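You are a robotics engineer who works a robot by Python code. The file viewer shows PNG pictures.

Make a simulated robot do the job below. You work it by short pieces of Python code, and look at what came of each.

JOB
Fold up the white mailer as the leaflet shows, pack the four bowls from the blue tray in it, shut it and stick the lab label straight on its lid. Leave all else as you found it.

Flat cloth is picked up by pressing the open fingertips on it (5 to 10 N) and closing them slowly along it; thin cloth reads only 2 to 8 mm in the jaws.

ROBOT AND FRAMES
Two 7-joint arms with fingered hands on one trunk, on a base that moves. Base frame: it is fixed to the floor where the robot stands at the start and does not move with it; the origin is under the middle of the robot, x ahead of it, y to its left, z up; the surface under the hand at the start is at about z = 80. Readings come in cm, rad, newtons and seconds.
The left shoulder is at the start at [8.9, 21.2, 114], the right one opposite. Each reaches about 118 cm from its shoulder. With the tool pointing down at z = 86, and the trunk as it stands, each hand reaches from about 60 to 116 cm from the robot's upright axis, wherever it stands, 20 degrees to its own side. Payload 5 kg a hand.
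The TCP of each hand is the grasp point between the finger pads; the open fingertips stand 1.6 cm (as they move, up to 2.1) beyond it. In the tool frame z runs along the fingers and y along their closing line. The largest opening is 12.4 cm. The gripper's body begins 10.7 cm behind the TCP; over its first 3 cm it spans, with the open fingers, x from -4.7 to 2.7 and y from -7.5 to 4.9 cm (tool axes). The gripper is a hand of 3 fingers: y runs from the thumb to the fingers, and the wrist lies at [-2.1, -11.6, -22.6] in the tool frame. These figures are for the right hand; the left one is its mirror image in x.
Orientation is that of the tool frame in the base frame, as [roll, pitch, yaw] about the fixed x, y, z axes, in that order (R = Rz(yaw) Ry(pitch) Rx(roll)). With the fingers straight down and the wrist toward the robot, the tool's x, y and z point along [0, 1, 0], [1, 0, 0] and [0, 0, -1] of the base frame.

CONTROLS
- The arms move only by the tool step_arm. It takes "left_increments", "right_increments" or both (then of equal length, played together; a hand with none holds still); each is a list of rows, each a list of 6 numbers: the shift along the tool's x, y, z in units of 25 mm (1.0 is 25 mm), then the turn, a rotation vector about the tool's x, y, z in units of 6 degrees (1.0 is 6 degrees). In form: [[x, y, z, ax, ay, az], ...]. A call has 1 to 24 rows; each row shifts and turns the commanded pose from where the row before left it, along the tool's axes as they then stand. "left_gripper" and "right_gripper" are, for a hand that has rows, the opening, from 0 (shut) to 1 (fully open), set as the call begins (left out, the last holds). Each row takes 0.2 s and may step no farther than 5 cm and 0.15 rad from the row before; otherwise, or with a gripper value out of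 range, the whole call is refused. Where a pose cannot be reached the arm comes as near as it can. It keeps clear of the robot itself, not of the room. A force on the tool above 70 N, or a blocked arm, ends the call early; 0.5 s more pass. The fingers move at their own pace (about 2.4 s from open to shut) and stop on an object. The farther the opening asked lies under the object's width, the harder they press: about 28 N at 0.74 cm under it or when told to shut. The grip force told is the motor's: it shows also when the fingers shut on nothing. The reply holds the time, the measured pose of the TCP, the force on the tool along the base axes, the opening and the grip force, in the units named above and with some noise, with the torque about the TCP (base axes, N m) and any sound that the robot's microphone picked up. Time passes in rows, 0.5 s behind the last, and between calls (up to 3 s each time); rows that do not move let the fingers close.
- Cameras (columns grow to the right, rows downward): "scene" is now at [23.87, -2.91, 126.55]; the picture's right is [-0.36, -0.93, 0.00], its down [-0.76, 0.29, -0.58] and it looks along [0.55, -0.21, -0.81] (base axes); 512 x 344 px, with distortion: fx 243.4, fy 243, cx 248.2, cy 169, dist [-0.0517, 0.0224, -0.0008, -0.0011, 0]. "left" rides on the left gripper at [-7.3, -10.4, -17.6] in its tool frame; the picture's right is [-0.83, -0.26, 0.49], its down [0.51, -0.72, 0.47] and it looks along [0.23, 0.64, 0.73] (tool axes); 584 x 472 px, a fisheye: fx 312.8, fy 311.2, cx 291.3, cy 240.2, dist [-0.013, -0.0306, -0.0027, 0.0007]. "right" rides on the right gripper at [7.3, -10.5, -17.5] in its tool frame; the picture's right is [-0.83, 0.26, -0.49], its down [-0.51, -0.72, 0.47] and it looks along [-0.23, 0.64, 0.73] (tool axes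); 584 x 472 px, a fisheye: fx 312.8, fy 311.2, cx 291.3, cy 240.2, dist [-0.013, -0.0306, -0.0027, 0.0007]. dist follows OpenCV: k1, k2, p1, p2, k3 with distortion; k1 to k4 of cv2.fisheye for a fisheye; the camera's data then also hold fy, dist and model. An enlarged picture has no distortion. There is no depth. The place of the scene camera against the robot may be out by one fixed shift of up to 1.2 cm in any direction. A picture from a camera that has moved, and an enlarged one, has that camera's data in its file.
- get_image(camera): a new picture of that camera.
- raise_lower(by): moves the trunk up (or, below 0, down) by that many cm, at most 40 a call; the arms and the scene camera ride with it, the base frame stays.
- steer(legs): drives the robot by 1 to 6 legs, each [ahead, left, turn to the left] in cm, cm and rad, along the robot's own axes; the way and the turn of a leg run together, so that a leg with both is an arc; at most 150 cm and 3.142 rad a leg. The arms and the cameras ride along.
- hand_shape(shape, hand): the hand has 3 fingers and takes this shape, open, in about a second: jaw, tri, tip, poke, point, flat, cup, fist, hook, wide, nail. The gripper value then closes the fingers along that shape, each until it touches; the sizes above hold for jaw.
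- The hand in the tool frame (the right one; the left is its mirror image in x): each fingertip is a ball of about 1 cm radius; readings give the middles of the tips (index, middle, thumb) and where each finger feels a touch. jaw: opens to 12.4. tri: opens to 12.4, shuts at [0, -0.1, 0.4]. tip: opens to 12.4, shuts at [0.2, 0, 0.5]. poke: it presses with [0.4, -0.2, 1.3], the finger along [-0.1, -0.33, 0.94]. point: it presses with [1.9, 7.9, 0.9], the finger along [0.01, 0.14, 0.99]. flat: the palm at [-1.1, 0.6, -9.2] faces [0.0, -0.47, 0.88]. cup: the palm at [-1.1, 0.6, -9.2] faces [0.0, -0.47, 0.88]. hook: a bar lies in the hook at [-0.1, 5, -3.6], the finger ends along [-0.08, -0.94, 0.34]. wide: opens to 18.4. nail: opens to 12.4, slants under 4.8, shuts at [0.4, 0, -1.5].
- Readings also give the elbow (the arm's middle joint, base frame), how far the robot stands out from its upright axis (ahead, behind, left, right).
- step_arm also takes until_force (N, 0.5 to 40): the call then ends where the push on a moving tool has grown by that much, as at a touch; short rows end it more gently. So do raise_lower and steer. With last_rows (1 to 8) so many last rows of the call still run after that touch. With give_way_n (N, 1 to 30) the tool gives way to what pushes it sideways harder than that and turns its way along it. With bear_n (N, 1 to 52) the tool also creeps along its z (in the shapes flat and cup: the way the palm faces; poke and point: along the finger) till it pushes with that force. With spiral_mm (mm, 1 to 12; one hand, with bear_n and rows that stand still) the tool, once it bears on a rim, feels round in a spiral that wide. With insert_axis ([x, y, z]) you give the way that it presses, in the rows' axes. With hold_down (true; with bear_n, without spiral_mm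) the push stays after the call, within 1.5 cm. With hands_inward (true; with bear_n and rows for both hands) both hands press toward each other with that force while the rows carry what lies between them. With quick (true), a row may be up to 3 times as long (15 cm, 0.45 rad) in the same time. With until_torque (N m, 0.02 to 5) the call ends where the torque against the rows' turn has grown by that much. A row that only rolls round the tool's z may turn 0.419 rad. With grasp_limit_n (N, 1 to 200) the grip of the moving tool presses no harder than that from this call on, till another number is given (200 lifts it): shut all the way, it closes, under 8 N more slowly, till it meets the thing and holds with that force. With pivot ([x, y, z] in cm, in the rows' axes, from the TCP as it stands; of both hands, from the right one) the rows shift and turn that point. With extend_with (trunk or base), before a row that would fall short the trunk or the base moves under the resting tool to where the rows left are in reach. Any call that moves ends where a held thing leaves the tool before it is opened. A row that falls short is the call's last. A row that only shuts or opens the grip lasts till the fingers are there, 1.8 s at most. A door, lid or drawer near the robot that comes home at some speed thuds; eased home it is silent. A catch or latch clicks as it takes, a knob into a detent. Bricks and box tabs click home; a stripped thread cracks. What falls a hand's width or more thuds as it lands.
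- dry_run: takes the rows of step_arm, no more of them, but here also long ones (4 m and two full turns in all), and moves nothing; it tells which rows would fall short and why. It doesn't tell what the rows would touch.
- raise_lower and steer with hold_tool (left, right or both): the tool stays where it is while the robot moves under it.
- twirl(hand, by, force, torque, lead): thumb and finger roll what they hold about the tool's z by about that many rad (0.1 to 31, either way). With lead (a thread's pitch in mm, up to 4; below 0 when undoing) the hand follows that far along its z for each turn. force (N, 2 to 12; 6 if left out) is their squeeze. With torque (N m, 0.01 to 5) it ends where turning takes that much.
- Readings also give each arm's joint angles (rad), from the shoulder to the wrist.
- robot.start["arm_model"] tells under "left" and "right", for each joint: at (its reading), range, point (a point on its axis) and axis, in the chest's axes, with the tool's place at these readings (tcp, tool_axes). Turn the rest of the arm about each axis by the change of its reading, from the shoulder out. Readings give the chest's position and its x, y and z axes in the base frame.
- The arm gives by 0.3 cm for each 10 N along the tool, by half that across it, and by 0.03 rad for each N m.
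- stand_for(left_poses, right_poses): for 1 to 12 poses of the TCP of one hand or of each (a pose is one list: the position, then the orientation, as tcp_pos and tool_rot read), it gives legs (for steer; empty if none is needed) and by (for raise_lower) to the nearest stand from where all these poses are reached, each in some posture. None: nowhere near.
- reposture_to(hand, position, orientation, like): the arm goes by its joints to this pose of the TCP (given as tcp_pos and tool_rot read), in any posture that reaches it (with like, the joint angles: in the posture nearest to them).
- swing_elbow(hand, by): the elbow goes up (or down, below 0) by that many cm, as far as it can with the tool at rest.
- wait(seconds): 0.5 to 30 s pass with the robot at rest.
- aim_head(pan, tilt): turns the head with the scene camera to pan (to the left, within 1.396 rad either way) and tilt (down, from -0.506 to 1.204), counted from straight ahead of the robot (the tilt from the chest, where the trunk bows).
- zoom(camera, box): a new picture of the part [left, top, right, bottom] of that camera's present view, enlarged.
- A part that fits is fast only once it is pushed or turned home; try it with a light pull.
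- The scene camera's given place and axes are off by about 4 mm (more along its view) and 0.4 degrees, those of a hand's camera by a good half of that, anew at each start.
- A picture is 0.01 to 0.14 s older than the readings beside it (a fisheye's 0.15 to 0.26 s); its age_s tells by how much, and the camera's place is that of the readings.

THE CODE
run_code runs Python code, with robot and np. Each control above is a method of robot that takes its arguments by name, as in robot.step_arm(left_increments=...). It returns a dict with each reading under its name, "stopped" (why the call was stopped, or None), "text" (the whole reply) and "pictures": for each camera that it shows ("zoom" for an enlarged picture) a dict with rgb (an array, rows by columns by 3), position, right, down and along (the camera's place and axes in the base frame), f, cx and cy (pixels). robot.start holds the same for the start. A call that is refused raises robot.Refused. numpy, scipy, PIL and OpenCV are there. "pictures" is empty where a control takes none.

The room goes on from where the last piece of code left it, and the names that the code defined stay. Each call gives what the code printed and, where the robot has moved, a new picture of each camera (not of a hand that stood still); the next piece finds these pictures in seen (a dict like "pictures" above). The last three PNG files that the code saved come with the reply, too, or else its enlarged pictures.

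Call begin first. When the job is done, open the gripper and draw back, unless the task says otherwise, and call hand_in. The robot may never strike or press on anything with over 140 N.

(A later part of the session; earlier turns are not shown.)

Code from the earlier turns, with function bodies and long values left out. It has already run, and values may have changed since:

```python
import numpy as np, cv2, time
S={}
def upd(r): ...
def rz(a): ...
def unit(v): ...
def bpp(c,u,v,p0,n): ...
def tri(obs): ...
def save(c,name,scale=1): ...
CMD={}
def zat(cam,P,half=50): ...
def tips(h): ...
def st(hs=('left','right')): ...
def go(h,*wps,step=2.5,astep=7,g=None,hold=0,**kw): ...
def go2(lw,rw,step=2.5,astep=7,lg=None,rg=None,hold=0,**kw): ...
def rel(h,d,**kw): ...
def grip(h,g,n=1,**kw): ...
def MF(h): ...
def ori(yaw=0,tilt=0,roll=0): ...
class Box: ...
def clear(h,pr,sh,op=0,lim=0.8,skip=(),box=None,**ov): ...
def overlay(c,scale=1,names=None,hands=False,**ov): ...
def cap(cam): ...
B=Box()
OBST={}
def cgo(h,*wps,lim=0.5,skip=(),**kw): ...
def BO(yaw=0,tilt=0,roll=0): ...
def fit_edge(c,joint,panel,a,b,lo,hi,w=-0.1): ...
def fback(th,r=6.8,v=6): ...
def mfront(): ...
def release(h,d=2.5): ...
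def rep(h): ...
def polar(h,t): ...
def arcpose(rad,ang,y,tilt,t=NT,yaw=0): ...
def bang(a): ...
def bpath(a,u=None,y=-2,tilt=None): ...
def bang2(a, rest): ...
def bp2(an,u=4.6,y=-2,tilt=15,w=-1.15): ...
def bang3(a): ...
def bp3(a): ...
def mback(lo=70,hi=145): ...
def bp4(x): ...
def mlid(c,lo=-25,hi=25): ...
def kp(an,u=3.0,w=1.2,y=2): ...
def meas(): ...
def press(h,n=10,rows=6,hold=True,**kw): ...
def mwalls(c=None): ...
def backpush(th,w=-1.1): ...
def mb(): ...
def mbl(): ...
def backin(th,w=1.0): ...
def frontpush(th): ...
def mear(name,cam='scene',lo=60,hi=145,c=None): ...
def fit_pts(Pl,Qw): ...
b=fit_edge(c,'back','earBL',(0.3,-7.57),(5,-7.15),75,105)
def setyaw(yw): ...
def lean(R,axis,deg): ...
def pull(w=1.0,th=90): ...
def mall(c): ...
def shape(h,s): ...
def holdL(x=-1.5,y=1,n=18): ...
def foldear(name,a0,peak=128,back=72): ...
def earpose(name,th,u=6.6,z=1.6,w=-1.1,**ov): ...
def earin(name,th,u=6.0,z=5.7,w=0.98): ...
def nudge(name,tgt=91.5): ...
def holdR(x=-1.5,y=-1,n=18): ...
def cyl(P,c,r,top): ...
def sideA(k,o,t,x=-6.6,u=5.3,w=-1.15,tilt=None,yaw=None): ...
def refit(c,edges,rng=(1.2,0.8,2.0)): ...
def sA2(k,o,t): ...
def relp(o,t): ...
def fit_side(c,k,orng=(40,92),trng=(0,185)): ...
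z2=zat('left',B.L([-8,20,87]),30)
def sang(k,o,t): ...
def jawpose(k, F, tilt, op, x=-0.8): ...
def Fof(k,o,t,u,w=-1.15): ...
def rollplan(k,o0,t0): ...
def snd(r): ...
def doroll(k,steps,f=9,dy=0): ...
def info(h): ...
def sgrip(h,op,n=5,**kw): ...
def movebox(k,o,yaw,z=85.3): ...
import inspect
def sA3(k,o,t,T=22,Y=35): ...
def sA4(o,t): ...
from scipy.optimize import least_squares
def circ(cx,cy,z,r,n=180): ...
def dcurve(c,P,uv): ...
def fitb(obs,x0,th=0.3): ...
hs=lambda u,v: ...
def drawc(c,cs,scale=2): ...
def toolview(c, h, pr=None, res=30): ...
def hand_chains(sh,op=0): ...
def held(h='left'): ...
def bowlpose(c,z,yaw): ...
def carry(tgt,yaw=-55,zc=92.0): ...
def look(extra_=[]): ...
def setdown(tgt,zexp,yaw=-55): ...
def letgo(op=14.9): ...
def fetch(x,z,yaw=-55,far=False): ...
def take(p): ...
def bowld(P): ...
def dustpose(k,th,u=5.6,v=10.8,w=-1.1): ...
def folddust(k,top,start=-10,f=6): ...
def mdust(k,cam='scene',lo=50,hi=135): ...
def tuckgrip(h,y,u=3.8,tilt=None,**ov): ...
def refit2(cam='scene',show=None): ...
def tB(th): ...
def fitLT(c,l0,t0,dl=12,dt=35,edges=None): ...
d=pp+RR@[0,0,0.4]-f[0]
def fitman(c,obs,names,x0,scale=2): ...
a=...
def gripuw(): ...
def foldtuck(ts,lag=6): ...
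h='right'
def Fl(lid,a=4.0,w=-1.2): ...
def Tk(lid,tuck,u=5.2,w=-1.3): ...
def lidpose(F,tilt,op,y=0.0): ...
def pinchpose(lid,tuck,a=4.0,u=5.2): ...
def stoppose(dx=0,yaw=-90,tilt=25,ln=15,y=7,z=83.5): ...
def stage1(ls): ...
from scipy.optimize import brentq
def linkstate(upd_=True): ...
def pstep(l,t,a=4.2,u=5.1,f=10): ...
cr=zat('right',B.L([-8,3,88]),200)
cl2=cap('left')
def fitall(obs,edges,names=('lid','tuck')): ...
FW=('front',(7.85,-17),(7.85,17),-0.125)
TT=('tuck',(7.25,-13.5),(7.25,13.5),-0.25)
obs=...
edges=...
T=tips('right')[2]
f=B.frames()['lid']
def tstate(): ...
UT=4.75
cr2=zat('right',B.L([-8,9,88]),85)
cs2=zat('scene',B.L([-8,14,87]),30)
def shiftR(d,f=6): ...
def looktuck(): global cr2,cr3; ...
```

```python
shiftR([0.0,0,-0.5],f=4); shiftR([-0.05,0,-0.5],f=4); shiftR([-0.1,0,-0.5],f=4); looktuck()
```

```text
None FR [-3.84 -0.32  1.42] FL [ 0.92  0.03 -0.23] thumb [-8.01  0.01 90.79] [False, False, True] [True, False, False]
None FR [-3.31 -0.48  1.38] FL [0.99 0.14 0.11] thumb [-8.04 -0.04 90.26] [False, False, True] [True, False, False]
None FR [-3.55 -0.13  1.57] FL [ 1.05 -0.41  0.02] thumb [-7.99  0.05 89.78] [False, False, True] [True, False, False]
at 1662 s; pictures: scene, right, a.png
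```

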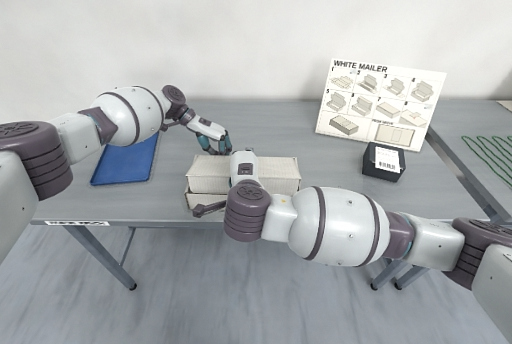

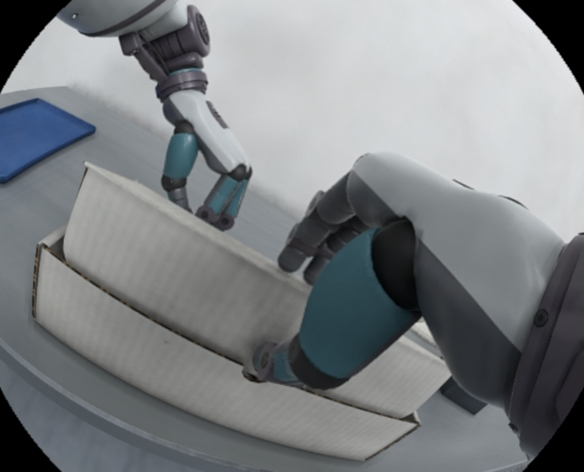

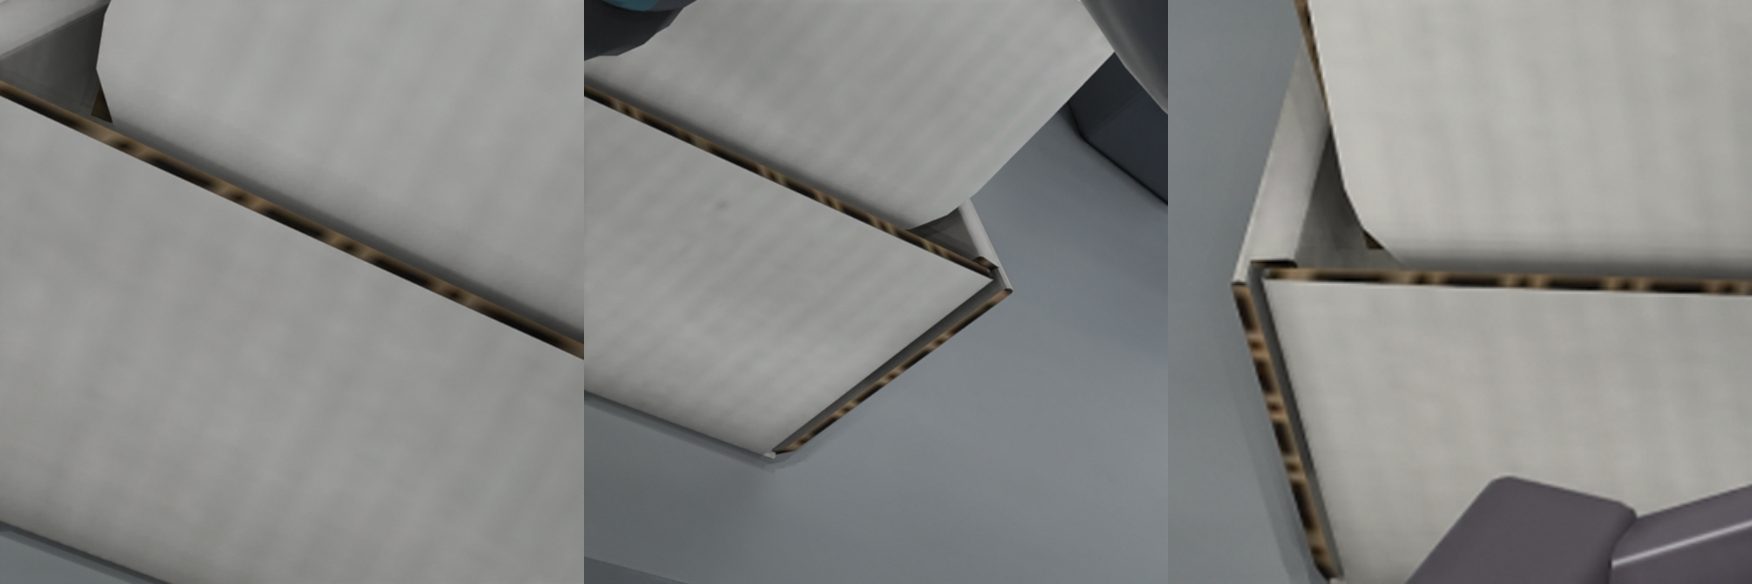

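```python
B.o[0]+=0.3
tp=[B.loc(t) for t in tips(h)]; print(np.round(tp,2)); pp,RR=CMD[h]; print('tilt',np.degrees(np.arcsin((rz(-B.yaw)@RR[:,2])[0])))
def tuckon(l): return brentq(lambda t:B.loc(B.pt('tuck',7.25,0,-0.25,lid=l,tuck=t))[0]+8.3,70,120)
PLN=[(69,30),(71,25),(74,19),(77,14),(80,9),(83,4),(86,0),(88.5,-2)]
for l,tl in PLN:
    pr=lidpose(Fl(l,4.0),tl,5.65); T=B.loc(pr[0]+pr[1]@[0,-3.88,0.38])
    print(l,tl,'%.1f'%tuckon(l),T.round(2),clear(h,pr,'jaw',5.65,lim=1.0,lid=l,tuck=tuckon(l)))
```

```text
[[-1.65  0.86 93.35]
 [-1.57 -1.49 93.53]
 [-8.29  0.03 89.78]]
tilt 29.956926049773863
69 30 101.2 [-9.22  0.   89.98] ['index[16/16]-lid 0.1', 'middle[16/16]-lid 0.1', 'thumb[19/19]-front 1.0', 'thumb[19/19]-tuck 0.5']
71 25 100.9 [-9.71  0.   90.19] ['index[16/16]-lid 0.1', 'middle[16/16]-lid 0.1']
74 19 100.1 [-10.27  -0.    90.34] ['index[16/16]-lid 0.1', 'middle[16/16]-lid 0.1']
77 14 98.9 [-10.69   0.    90.37] ['index[16/16]-lid 0.1', 'middle[16/16]-lid 0.1']
80 9 97.4 [-11.01  -0.    90.4 ] ['index[16/16]-lid 0.1', 'middle[16/16]-lid 0.1']
83 4 95.5 [-11.25   0.    90.44] ['index[16/16]-lid 0.1', 'middle[16/16]-lid 0.1']
86 0 93.3 [-11.4   -0.    90.33] ['index[16/16]-lid 0.1', 'middle[16/16]-lid 0.1']
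88.5 -2 91.1 [-11.48   0.    90.06] ['index[16/16]-lid 0.1', 'middle[16/16]-lid 0.1']
at 1662 s; pictures: none, as the robot has not moved
```

```python
def pushlid(pl,f=12):
    for l,tl in pl:
        for tr in range(3):
            r=go(h,lidpose(Fl(l,4.0),tl,5.65),step=0.3,astep=2.5,until_force=f,quiet=True); snd(r)
            if not(r['stopped'] and 'left the tool' in str(r['stopped'])+r['text']): break
        r2=grip(h,None,n=2,quiet=True); snd(r2)
        print(l,r['stopped'],'FR',rz(-B.yaw)@MF('right'),np.round([B.loc(t) for t in tips(h)],1).tolist(),[x is not None for x in S.get('right_touch') or []])
        B.a.update(lid=l,tuck=tuckon(l))
        if r['stopped']: return False
    return True
ok=pushlid(PLN[:5])
save(overlay(cap('right'),2,hands=True),'c.png'); save(overlay(cap('left'),2,hands=True),'b.png')
```

```text
69 None FR [ 0.15 -0.22  0.62] [[-2.4, 0.8, 93.6], [-2.4, -1.6, 93.6], [-9.1, 0.0, 89.8]] [True, True, False]
71 None FR [2.4  0.15 2.25] [[-2.7, 0.9, 93.3], [-2.6, -1.4, 93.4], [-9.7, 0.0, 90.1]] [True, True, False]
74 None FR [0.56 0.58 2.05] [[-3.0, 1.0, 92.7], [-3.2, -1.6, 92.7], [-10.3, 0.1, 90.3]] [False, True, False]
77 None FR [ 0.44 -0.23  1.85] [[-3.2, 0.8, 92.1], [-3.3, -1.5, 92.3], [-10.7, -0.0, 90.3]] [False, True, False]
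80 None FR [0.3  0.04 1.35] [[-3.5, 0.9, 91.5], [-3.5, -1.6, 91.7], [-11.1, 0.0, 90.4]] [False, True, False]
at 1670 s; pictures: scene, right, c.png, b.png
```

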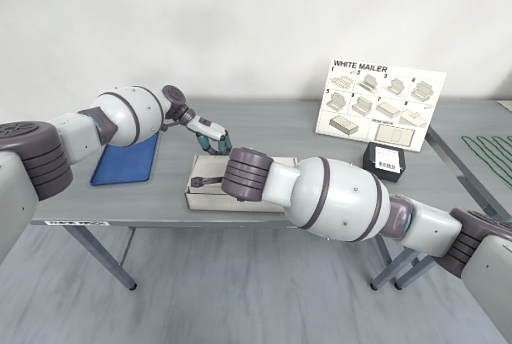

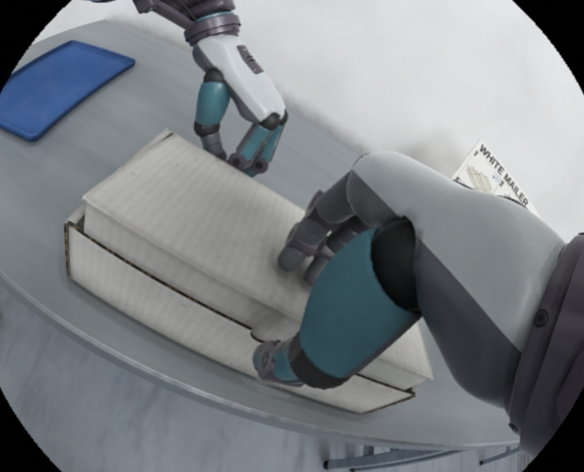

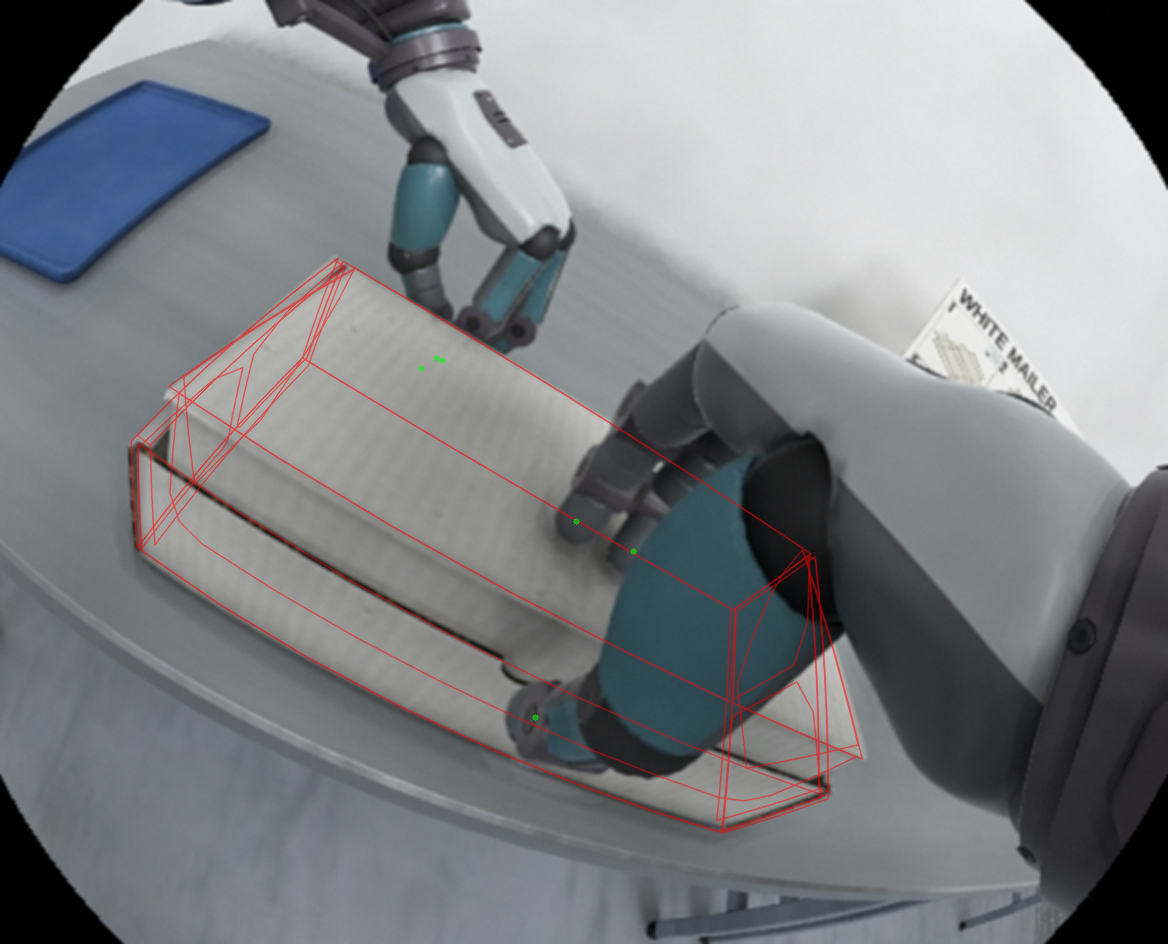

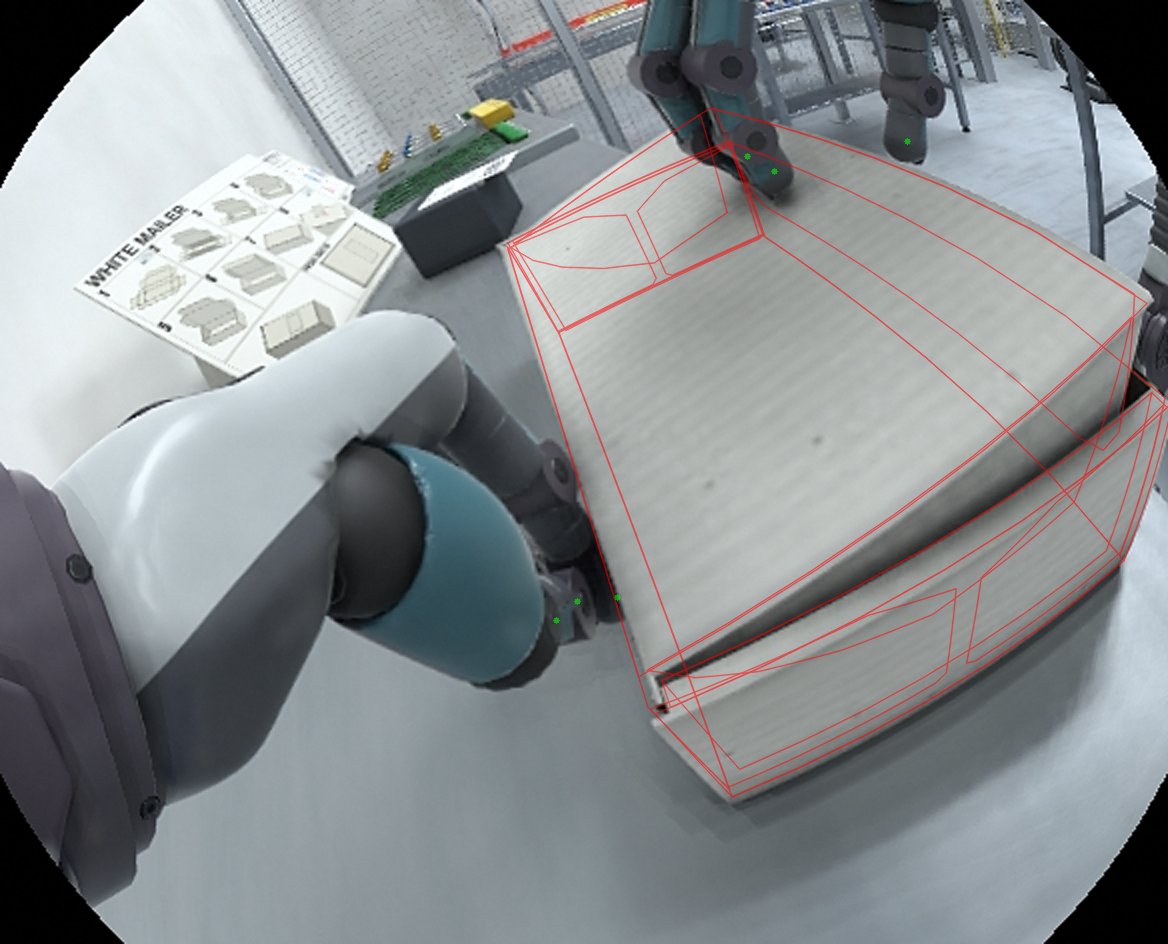

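```python
ok=pushlid(PLN[5:]+[(90.5,-3)],f=10)
for i in range(6):
    r=rel(h,[0,0,-0.15],step=0.15,hold=3,quiet=True); snd(r); F=rz(-B.yaw)@MF(h)
    print(F,np.round([B.loc(t) for t in tips(h)],2).tolist())
    if F[2]>9: break
save(overlay(cap('right'),2,hands=True),'c.png'); save(cap('left'),'b.png',2)
```

```text
83 None FR [0.33 0.66 2.64] [[-3.7, 1.0, 90.7], [-3.7, -1.5, 90.6], [-11.4, 0.2, 90.2]] [False, True, False]
86 None FR [ 1.07 -0.37  2.83] [[-3.8, 0.9, 90.1], [-3.8, -1.6, 90.2], [-11.5, 0.0, 90.2]] [False, True, False]
88.5 None FR [0.61 0.08 1.7 ] [[-3.9, 0.8, 89.7], [-3.9, -1.6, 89.8], [-11.6, -0.1, 90.0]] [True, False, False]
90.5 None FR [ 0.34 -0.02  0.59] [[-3.9, 0.8, 89.2], [-3.9, -1.5, 89.3], [-11.6, 0.0, 89.6]] []
[-0.16 -0.13  1.68] [[-3.92, 0.85, 89.16], [-3.9, -1.53, 89.26], [-11.59, 0.04, 89.56]]
[-0.5  -0.12  1.89] [[-3.88, 0.77, 88.82], [-3.9, -1.57, 89.08], [-11.6, -0.01, 89.4]]
[-0.41  0.11  3.22] [[-3.84, 0.76, 88.91], [-3.86, -1.53, 89.03], [-11.56, 0.03, 89.33]]
[-0.53 -0.62  6.22] [[-3.82, 0.75, 88.91], [-3.85, -1.54, 89.03], [-11.54, 0.03, 89.29]]
[-0.51 -1.93  7.4 ] [[-3.99, 0.85, 88.86], [-3.93, -1.47, 88.97], [-11.62, 0.12, 89.23]]
[-1.12 -1.94 10.34] [[-3.96, 0.91, 88.89], [-3.88, -1.41, 89.0], [-11.58, 0.15, 89.22]]
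at 1682 s; pictures: scene, right, c.png, b.png
```

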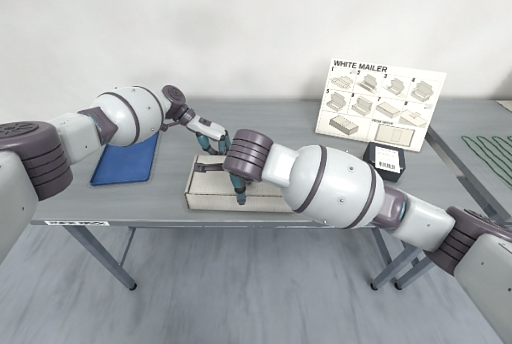

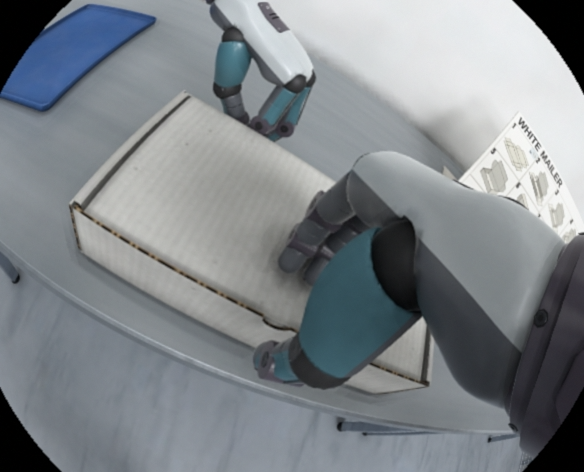

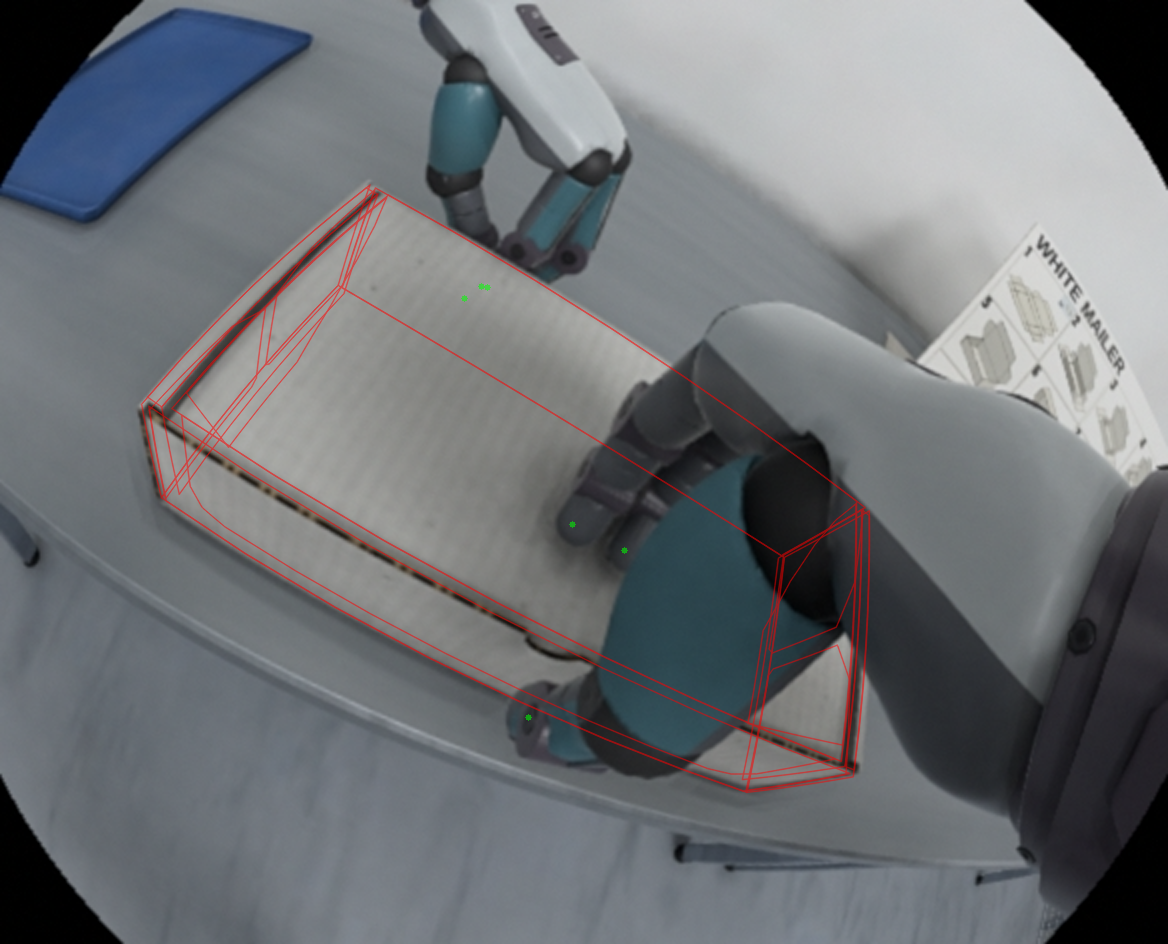

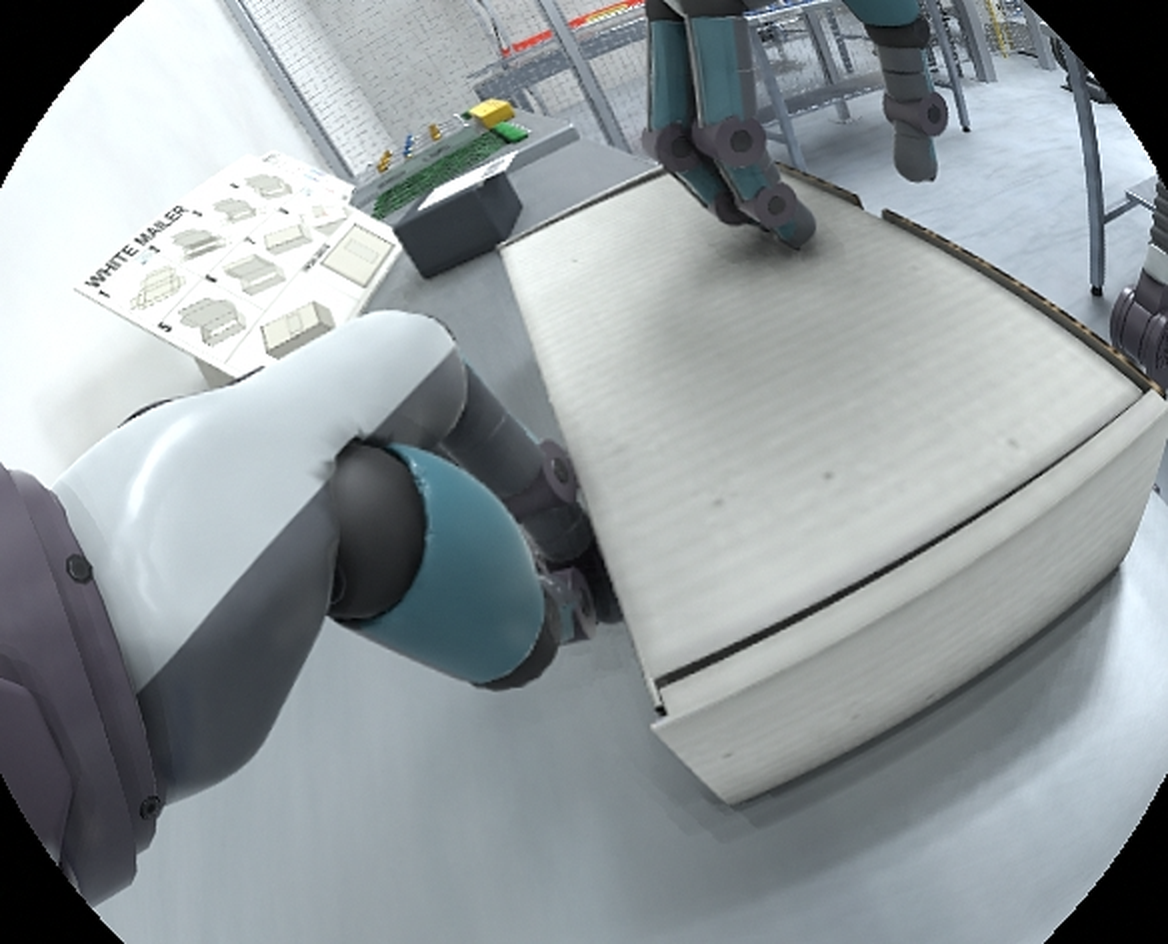

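```python
rel(h,[0,0,1.2],step=0.3,quiet=True); rel(h,[0,0,7],step=1.5,quiet=True)
rel('left',rz(B.yaw)@[2.5,0,0],step=1.0,quiet=True); rel('left',[0,3,12],step=2,quiet=True)
B.a.update(lid=91.5,tuck=89.5,back=89.5)
cgo('left',(B.L([-4,34,99]),BO(-65,20)),quiet=True); sgrip('left',5.0,grasp_limit_n=200)
cgo('right',(B.L([-8,-24,101]),BO(15,5)),(np.array([-12,-30,100.]),ori(0,10)),quiet=True)
c=refit2(); save(c,'a.png',2)
save(zat('left',B.L([0,5,87]),110),'b.png',2)
lab=zat('scene',[3,-46.5,86],24); save(lab,'c.png',2)
```

```text
op 4.69 g 0.0 F [-0.05 -0.02  0.03] tips [[30.62, 99.91], [31.63, 99.86], [37.05, 97.56]] []
refit [-61.29  -0.     0.     1.  ] [-5.59  4.08 80.2 ] -2.55
at 1696 s; pictures: scene, right, left, a.png, b.png, c.png
```

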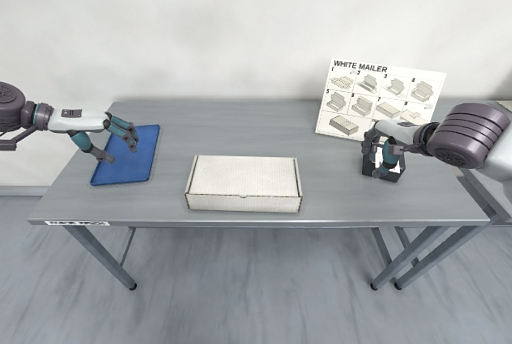

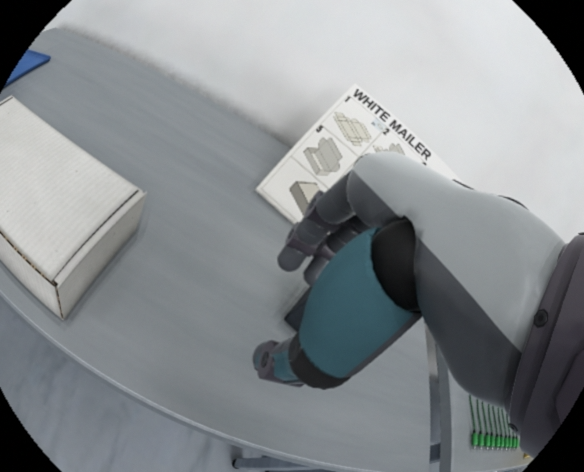

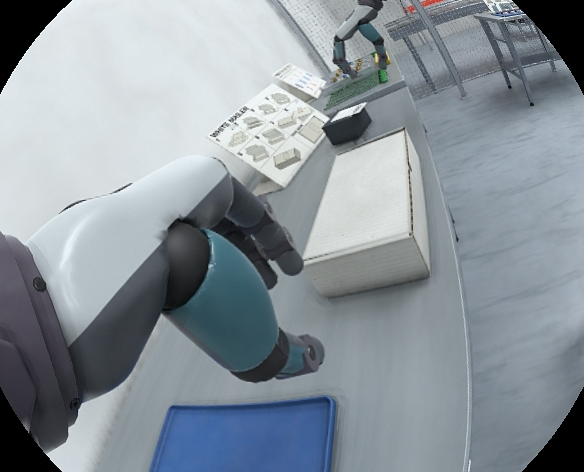

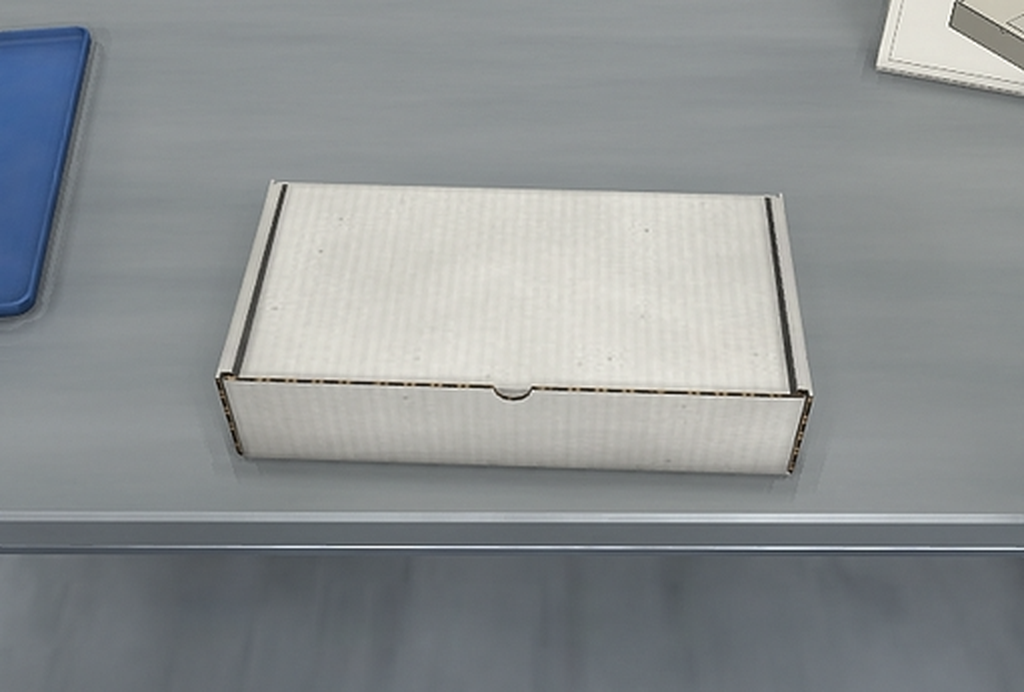

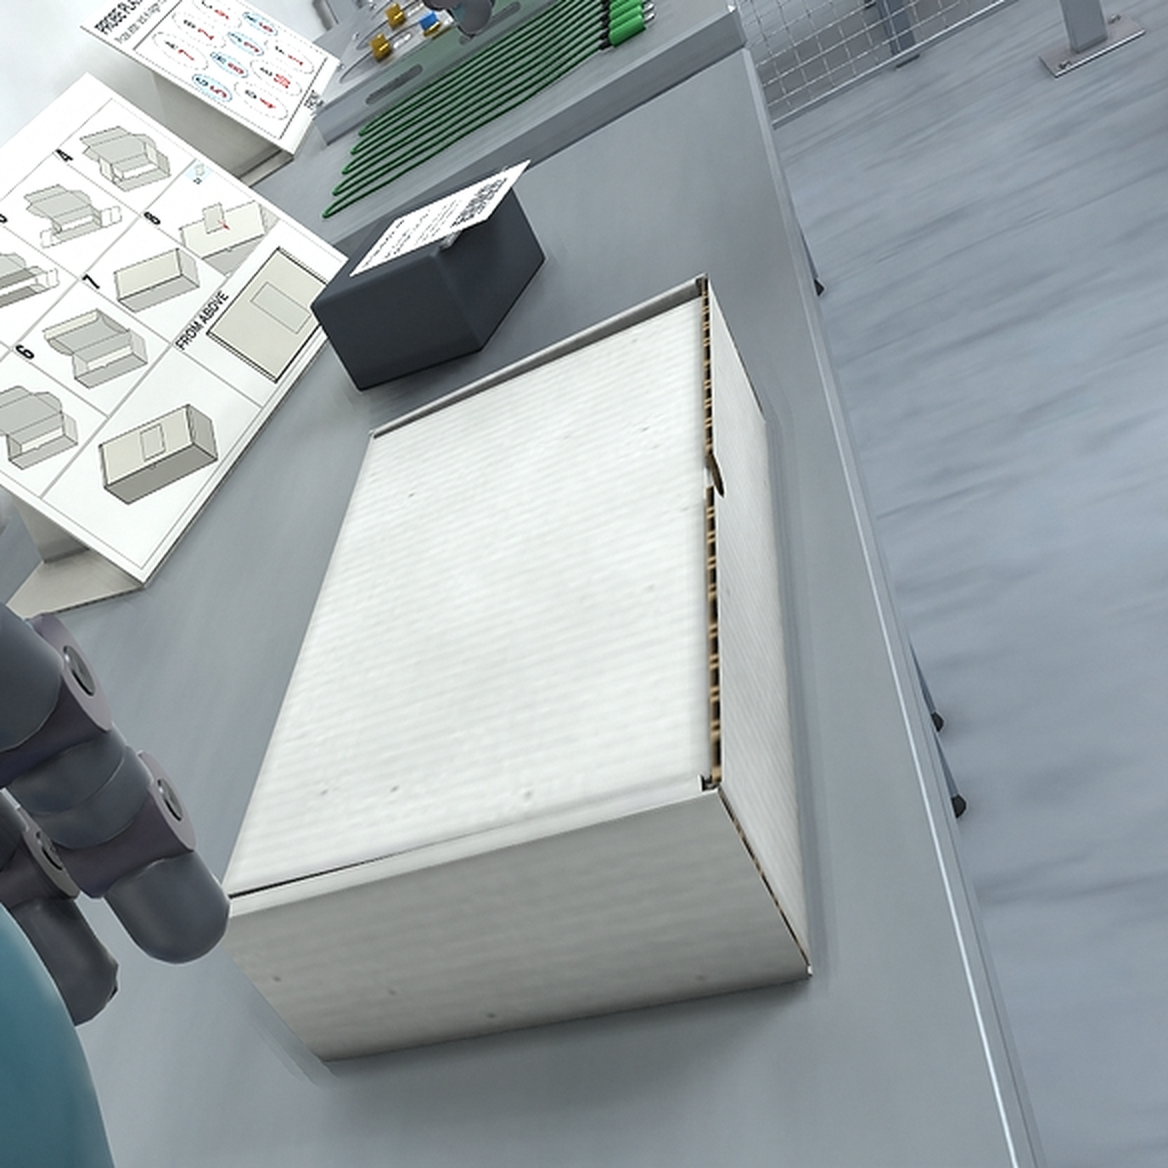

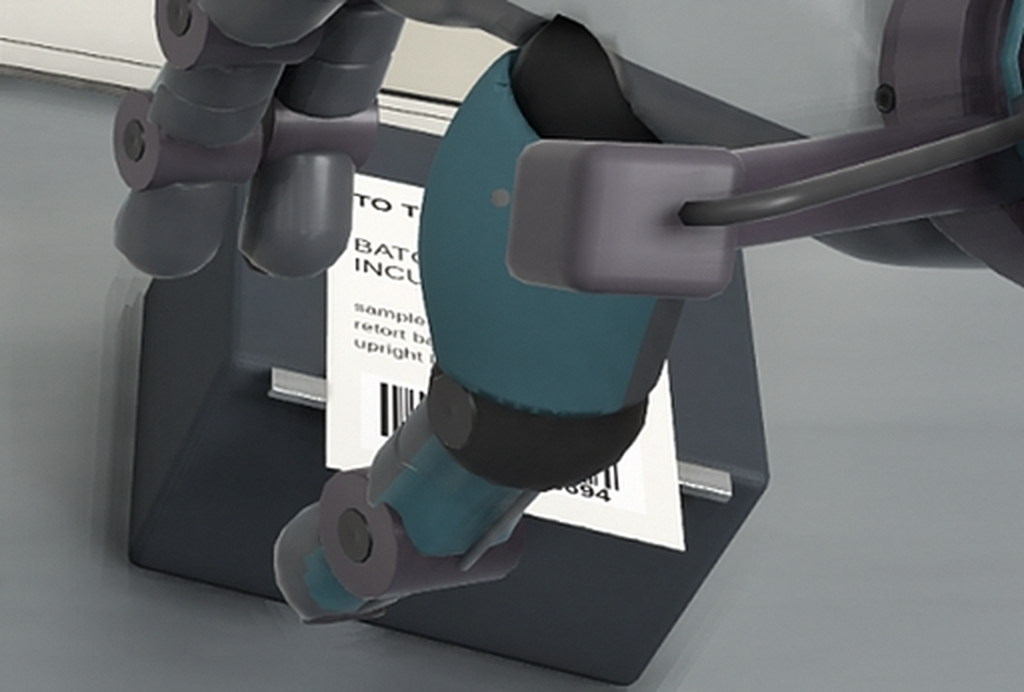

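```python
OBST.pop('bowls',None)
cgo('right',(np.array([-20,-50,100.]),ori(10,25)),(np.array([-12,-62,95.]),ori(15,42)),quiet=True,hold=2)
cgo('left',(np.array([-10,10,101.]),ori(-65,30)),(np.array([-2,-14,96.]),ori(-72,45)),quiet=True,hold=2); st()
upd(robot.aim_head(pan=-0.5,tilt=0.65))
LP=np.array([3,-46,87.])
zs=zat('scene',LP,22); zr=zat('right',LP,55); zl=zat('left',LP,50)
save(zs,'a.png',2); save(zr,'b.png',2); save(zl,'c.png',2)
```

```text
L p [ -2.1  -13.99  96.31] F [ 0.24 -0.66  0.5 ] op 4.69 g 0.1 dcmd [ 0.1  -0.01 -0.31] 0.3deg mar 0.64 el [-34.  45. 106.]
R p [-12.22 -61.93  94.85] F [ 1.02 -0.15  0.3 ] op 5.64 g 0.1 dcmd [ 0.22 -0.07  0.15] 0.4deg mar -0.01 el [-73. -66. 125.]
at 1708 s; pictures: scene, right, left, a.png, b.png, c.png
```

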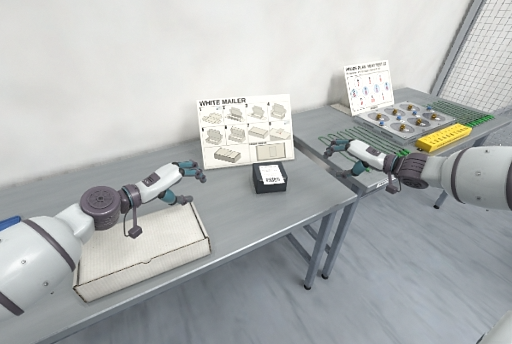

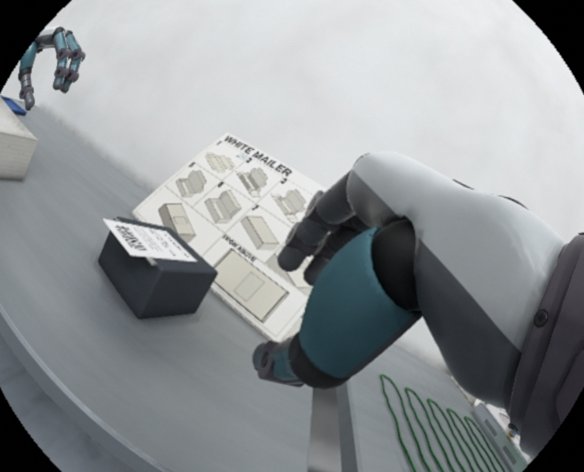

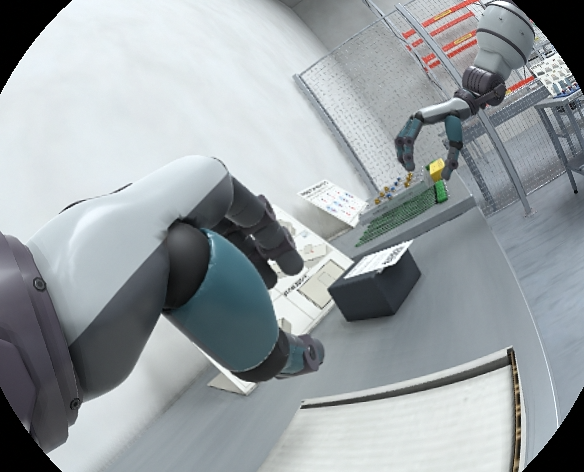

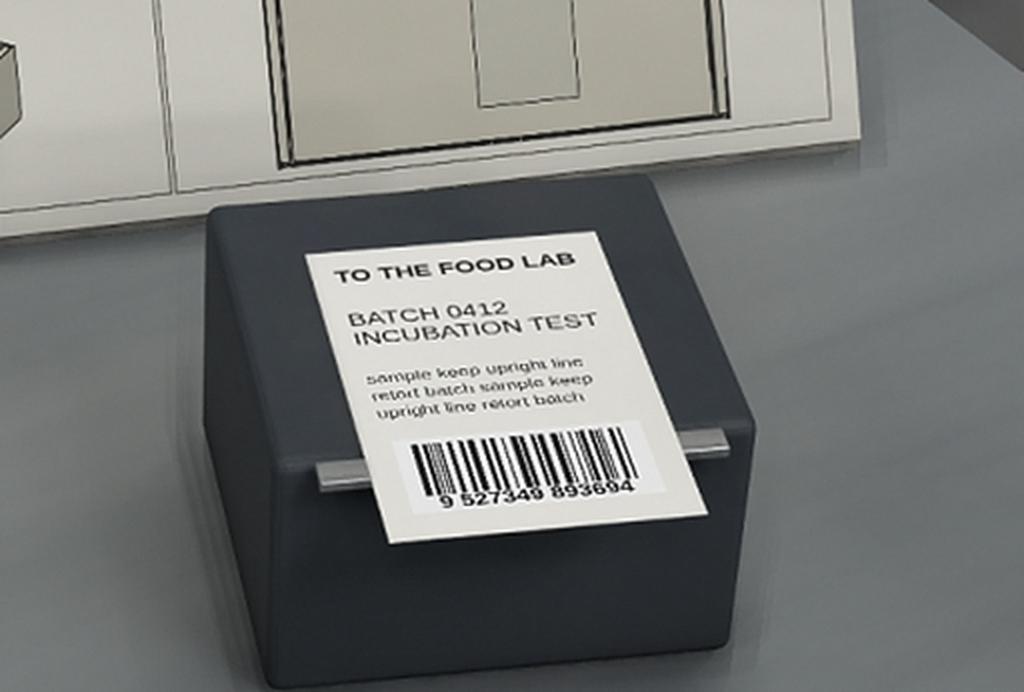

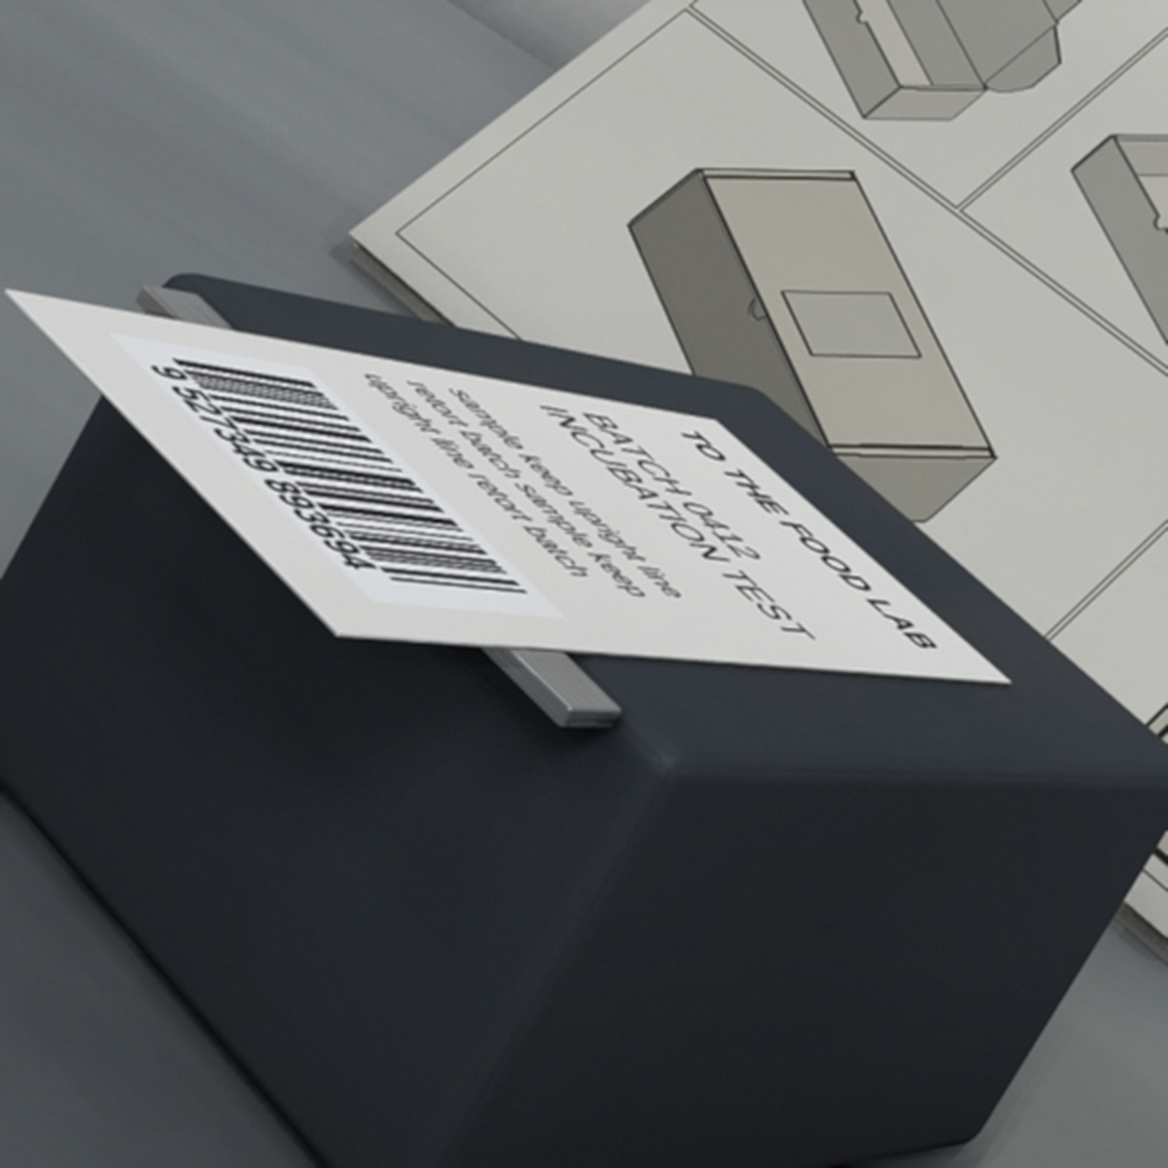

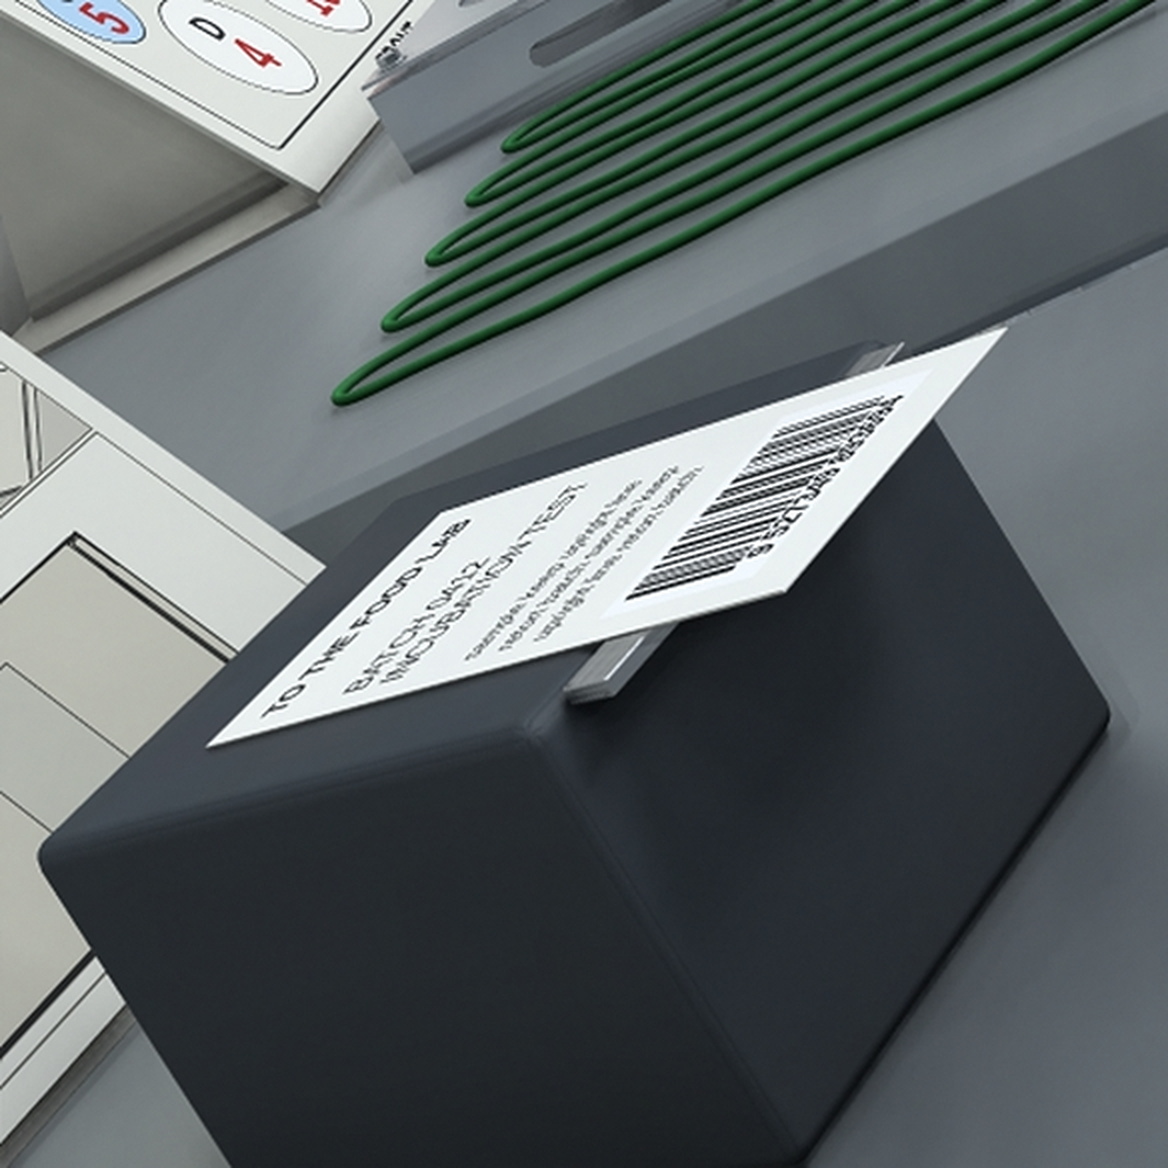

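```python
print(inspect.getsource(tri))
cor={'TL':[(305,254),(716,419),(207,746)],'TR':[(594,231),(1011,682),(442,512)],'BR':[(708,514),(336,636),(1007,328)],'BL':[(389,543),(6,290),(783,591)],'barL':[(319,478),(137,293),(609,685)],'barR':[(730,445),(566,713),(904,343)]}
LC={}
for n,uvs in cor.items():
    out=tri([(c_,*hs(*uv)) for c_,uv in zip((zs,zr,zl),uvs)]); print(n,out); LC[n]=out[0] if isinstance(out,tuple) else out
print('w',np.linalg.norm(LC['TL']-LC['TR']),np.linalg.norm(LC['BL']-LC['BR']),'l',np.linalg.norm(LC['TL']-LC['BL']),np.linalg.norm(LC['TR']-LC['BR']))
d=(LC['TL']-LC['BL']+LC['TR']-LC['BR']); print('yaw',np.degrees(np.arctan2(d[1],d[0])))
a,b,c_,d_=[np.array(p,float) for p in [(26.1,-26.1,80.5),(13.7,-66.1,80.5),(28.1,-70.7,106.5),(41,-30.9,106.5)]]
z1=zat('scene',a+(b-a)*0.78+(d_-a)*0.3,30); save(z1,'a.png',2)
z2=zat('right',a+(b-a)*0.74+(d_-a)*0.17,50); save(z2,'b.png',2)
```

```text
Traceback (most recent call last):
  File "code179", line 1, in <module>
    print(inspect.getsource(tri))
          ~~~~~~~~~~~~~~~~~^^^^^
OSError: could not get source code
at 1708 s; pictures: none, as the robot has not moved
```

```python
def tri3(obs):
    A=np.zeros((3,3)); b=np.zeros(3); L=[]
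    for c,u,v in obs:
        o=np.array(c['position'],float); d=unit(bpp(c,u,v,o+10*np.array(c['along']),np.array(c['along']))-o); M=np.eye(3)-np.outer(d,d); w=1/np.linalg.norm(o-LP)**2; A+=M*w; b+=M@o*w; L.append((o,M))
    P=np.linalg.solve(A,b); return P,[round(float(np.linalg.norm(M@(P-o))),2) for o,M in L]
cor={'TL':[(305,254),(716,419),(207,746)],'TR':[(594,231),(1011,682),(442,512)],'BR':[(708,514),(336,636),(1007,328)],'BL':[(389,543),(6,290),(783,591)],'barL':[(319,478),(137,293),(609,685)],'barR':[(730,445),(566,713),(904,343)]}
LC={}
for n,uvs in cor.items():
    P,e=tri3([(c_,*hs(*uv)) for c_,uv in zip((zs,zr,zl),uvs)]); print(n,P,e); LC[n]=P
print('w',np.linalg.norm(LC['TL']-LC['TR']),np.linalg.norm(LC['BL']-LC['BR']),'l',np.linalg.norm(LC['TL']-LC['BL']),np.linalg.norm(LC['TR']-LC['BR']))
d=(LC['TL']-LC['BL']+LC['TR']-LC['BR']); print('yaw',np.degrees(np.arctan2(d[1],d[0])))
a,b,c_,d_=[np.array(p,float) for p in [(26.1,-26.1,80.5),(13.7,-66.1,80.5),(28.1,-70.7,106.5),(41,-30.9,106.5)]]
z1=zat('scene',a+(b-a)*0.78+(d_-a)*0.33,36); save(z1,'a.png',2)
z2=zat('right',a+(b-a)*0.74+(d_-a)*0.17,50); save(z2,'b.png',2)
```

```text
TL [  8.49 -43.24  87.57] [0.11, 0.03, 0.07]
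TR [  5.77 -50.37  87.55] [0.15, 0.02, 0.06]
BR [ -4.87 -46.26  87.5 ] [0.09, 0.01, 0.04]
BL [ -2.14 -39.11  87.53] [0.07, 0.02, 0.06]
barL [  0.54 -38.87  87.34] [0.28, 0.02, 0.06]
barR [ -3.02 -48.24  87.39] [0.15, 0.01, 0.03]
w 7.628022155903655 7.6538513255605825 l 11.403774731962658 11.404853510772417
yaw -21.181620292337065
at 1708 s; pictures: a.png, b.png
```

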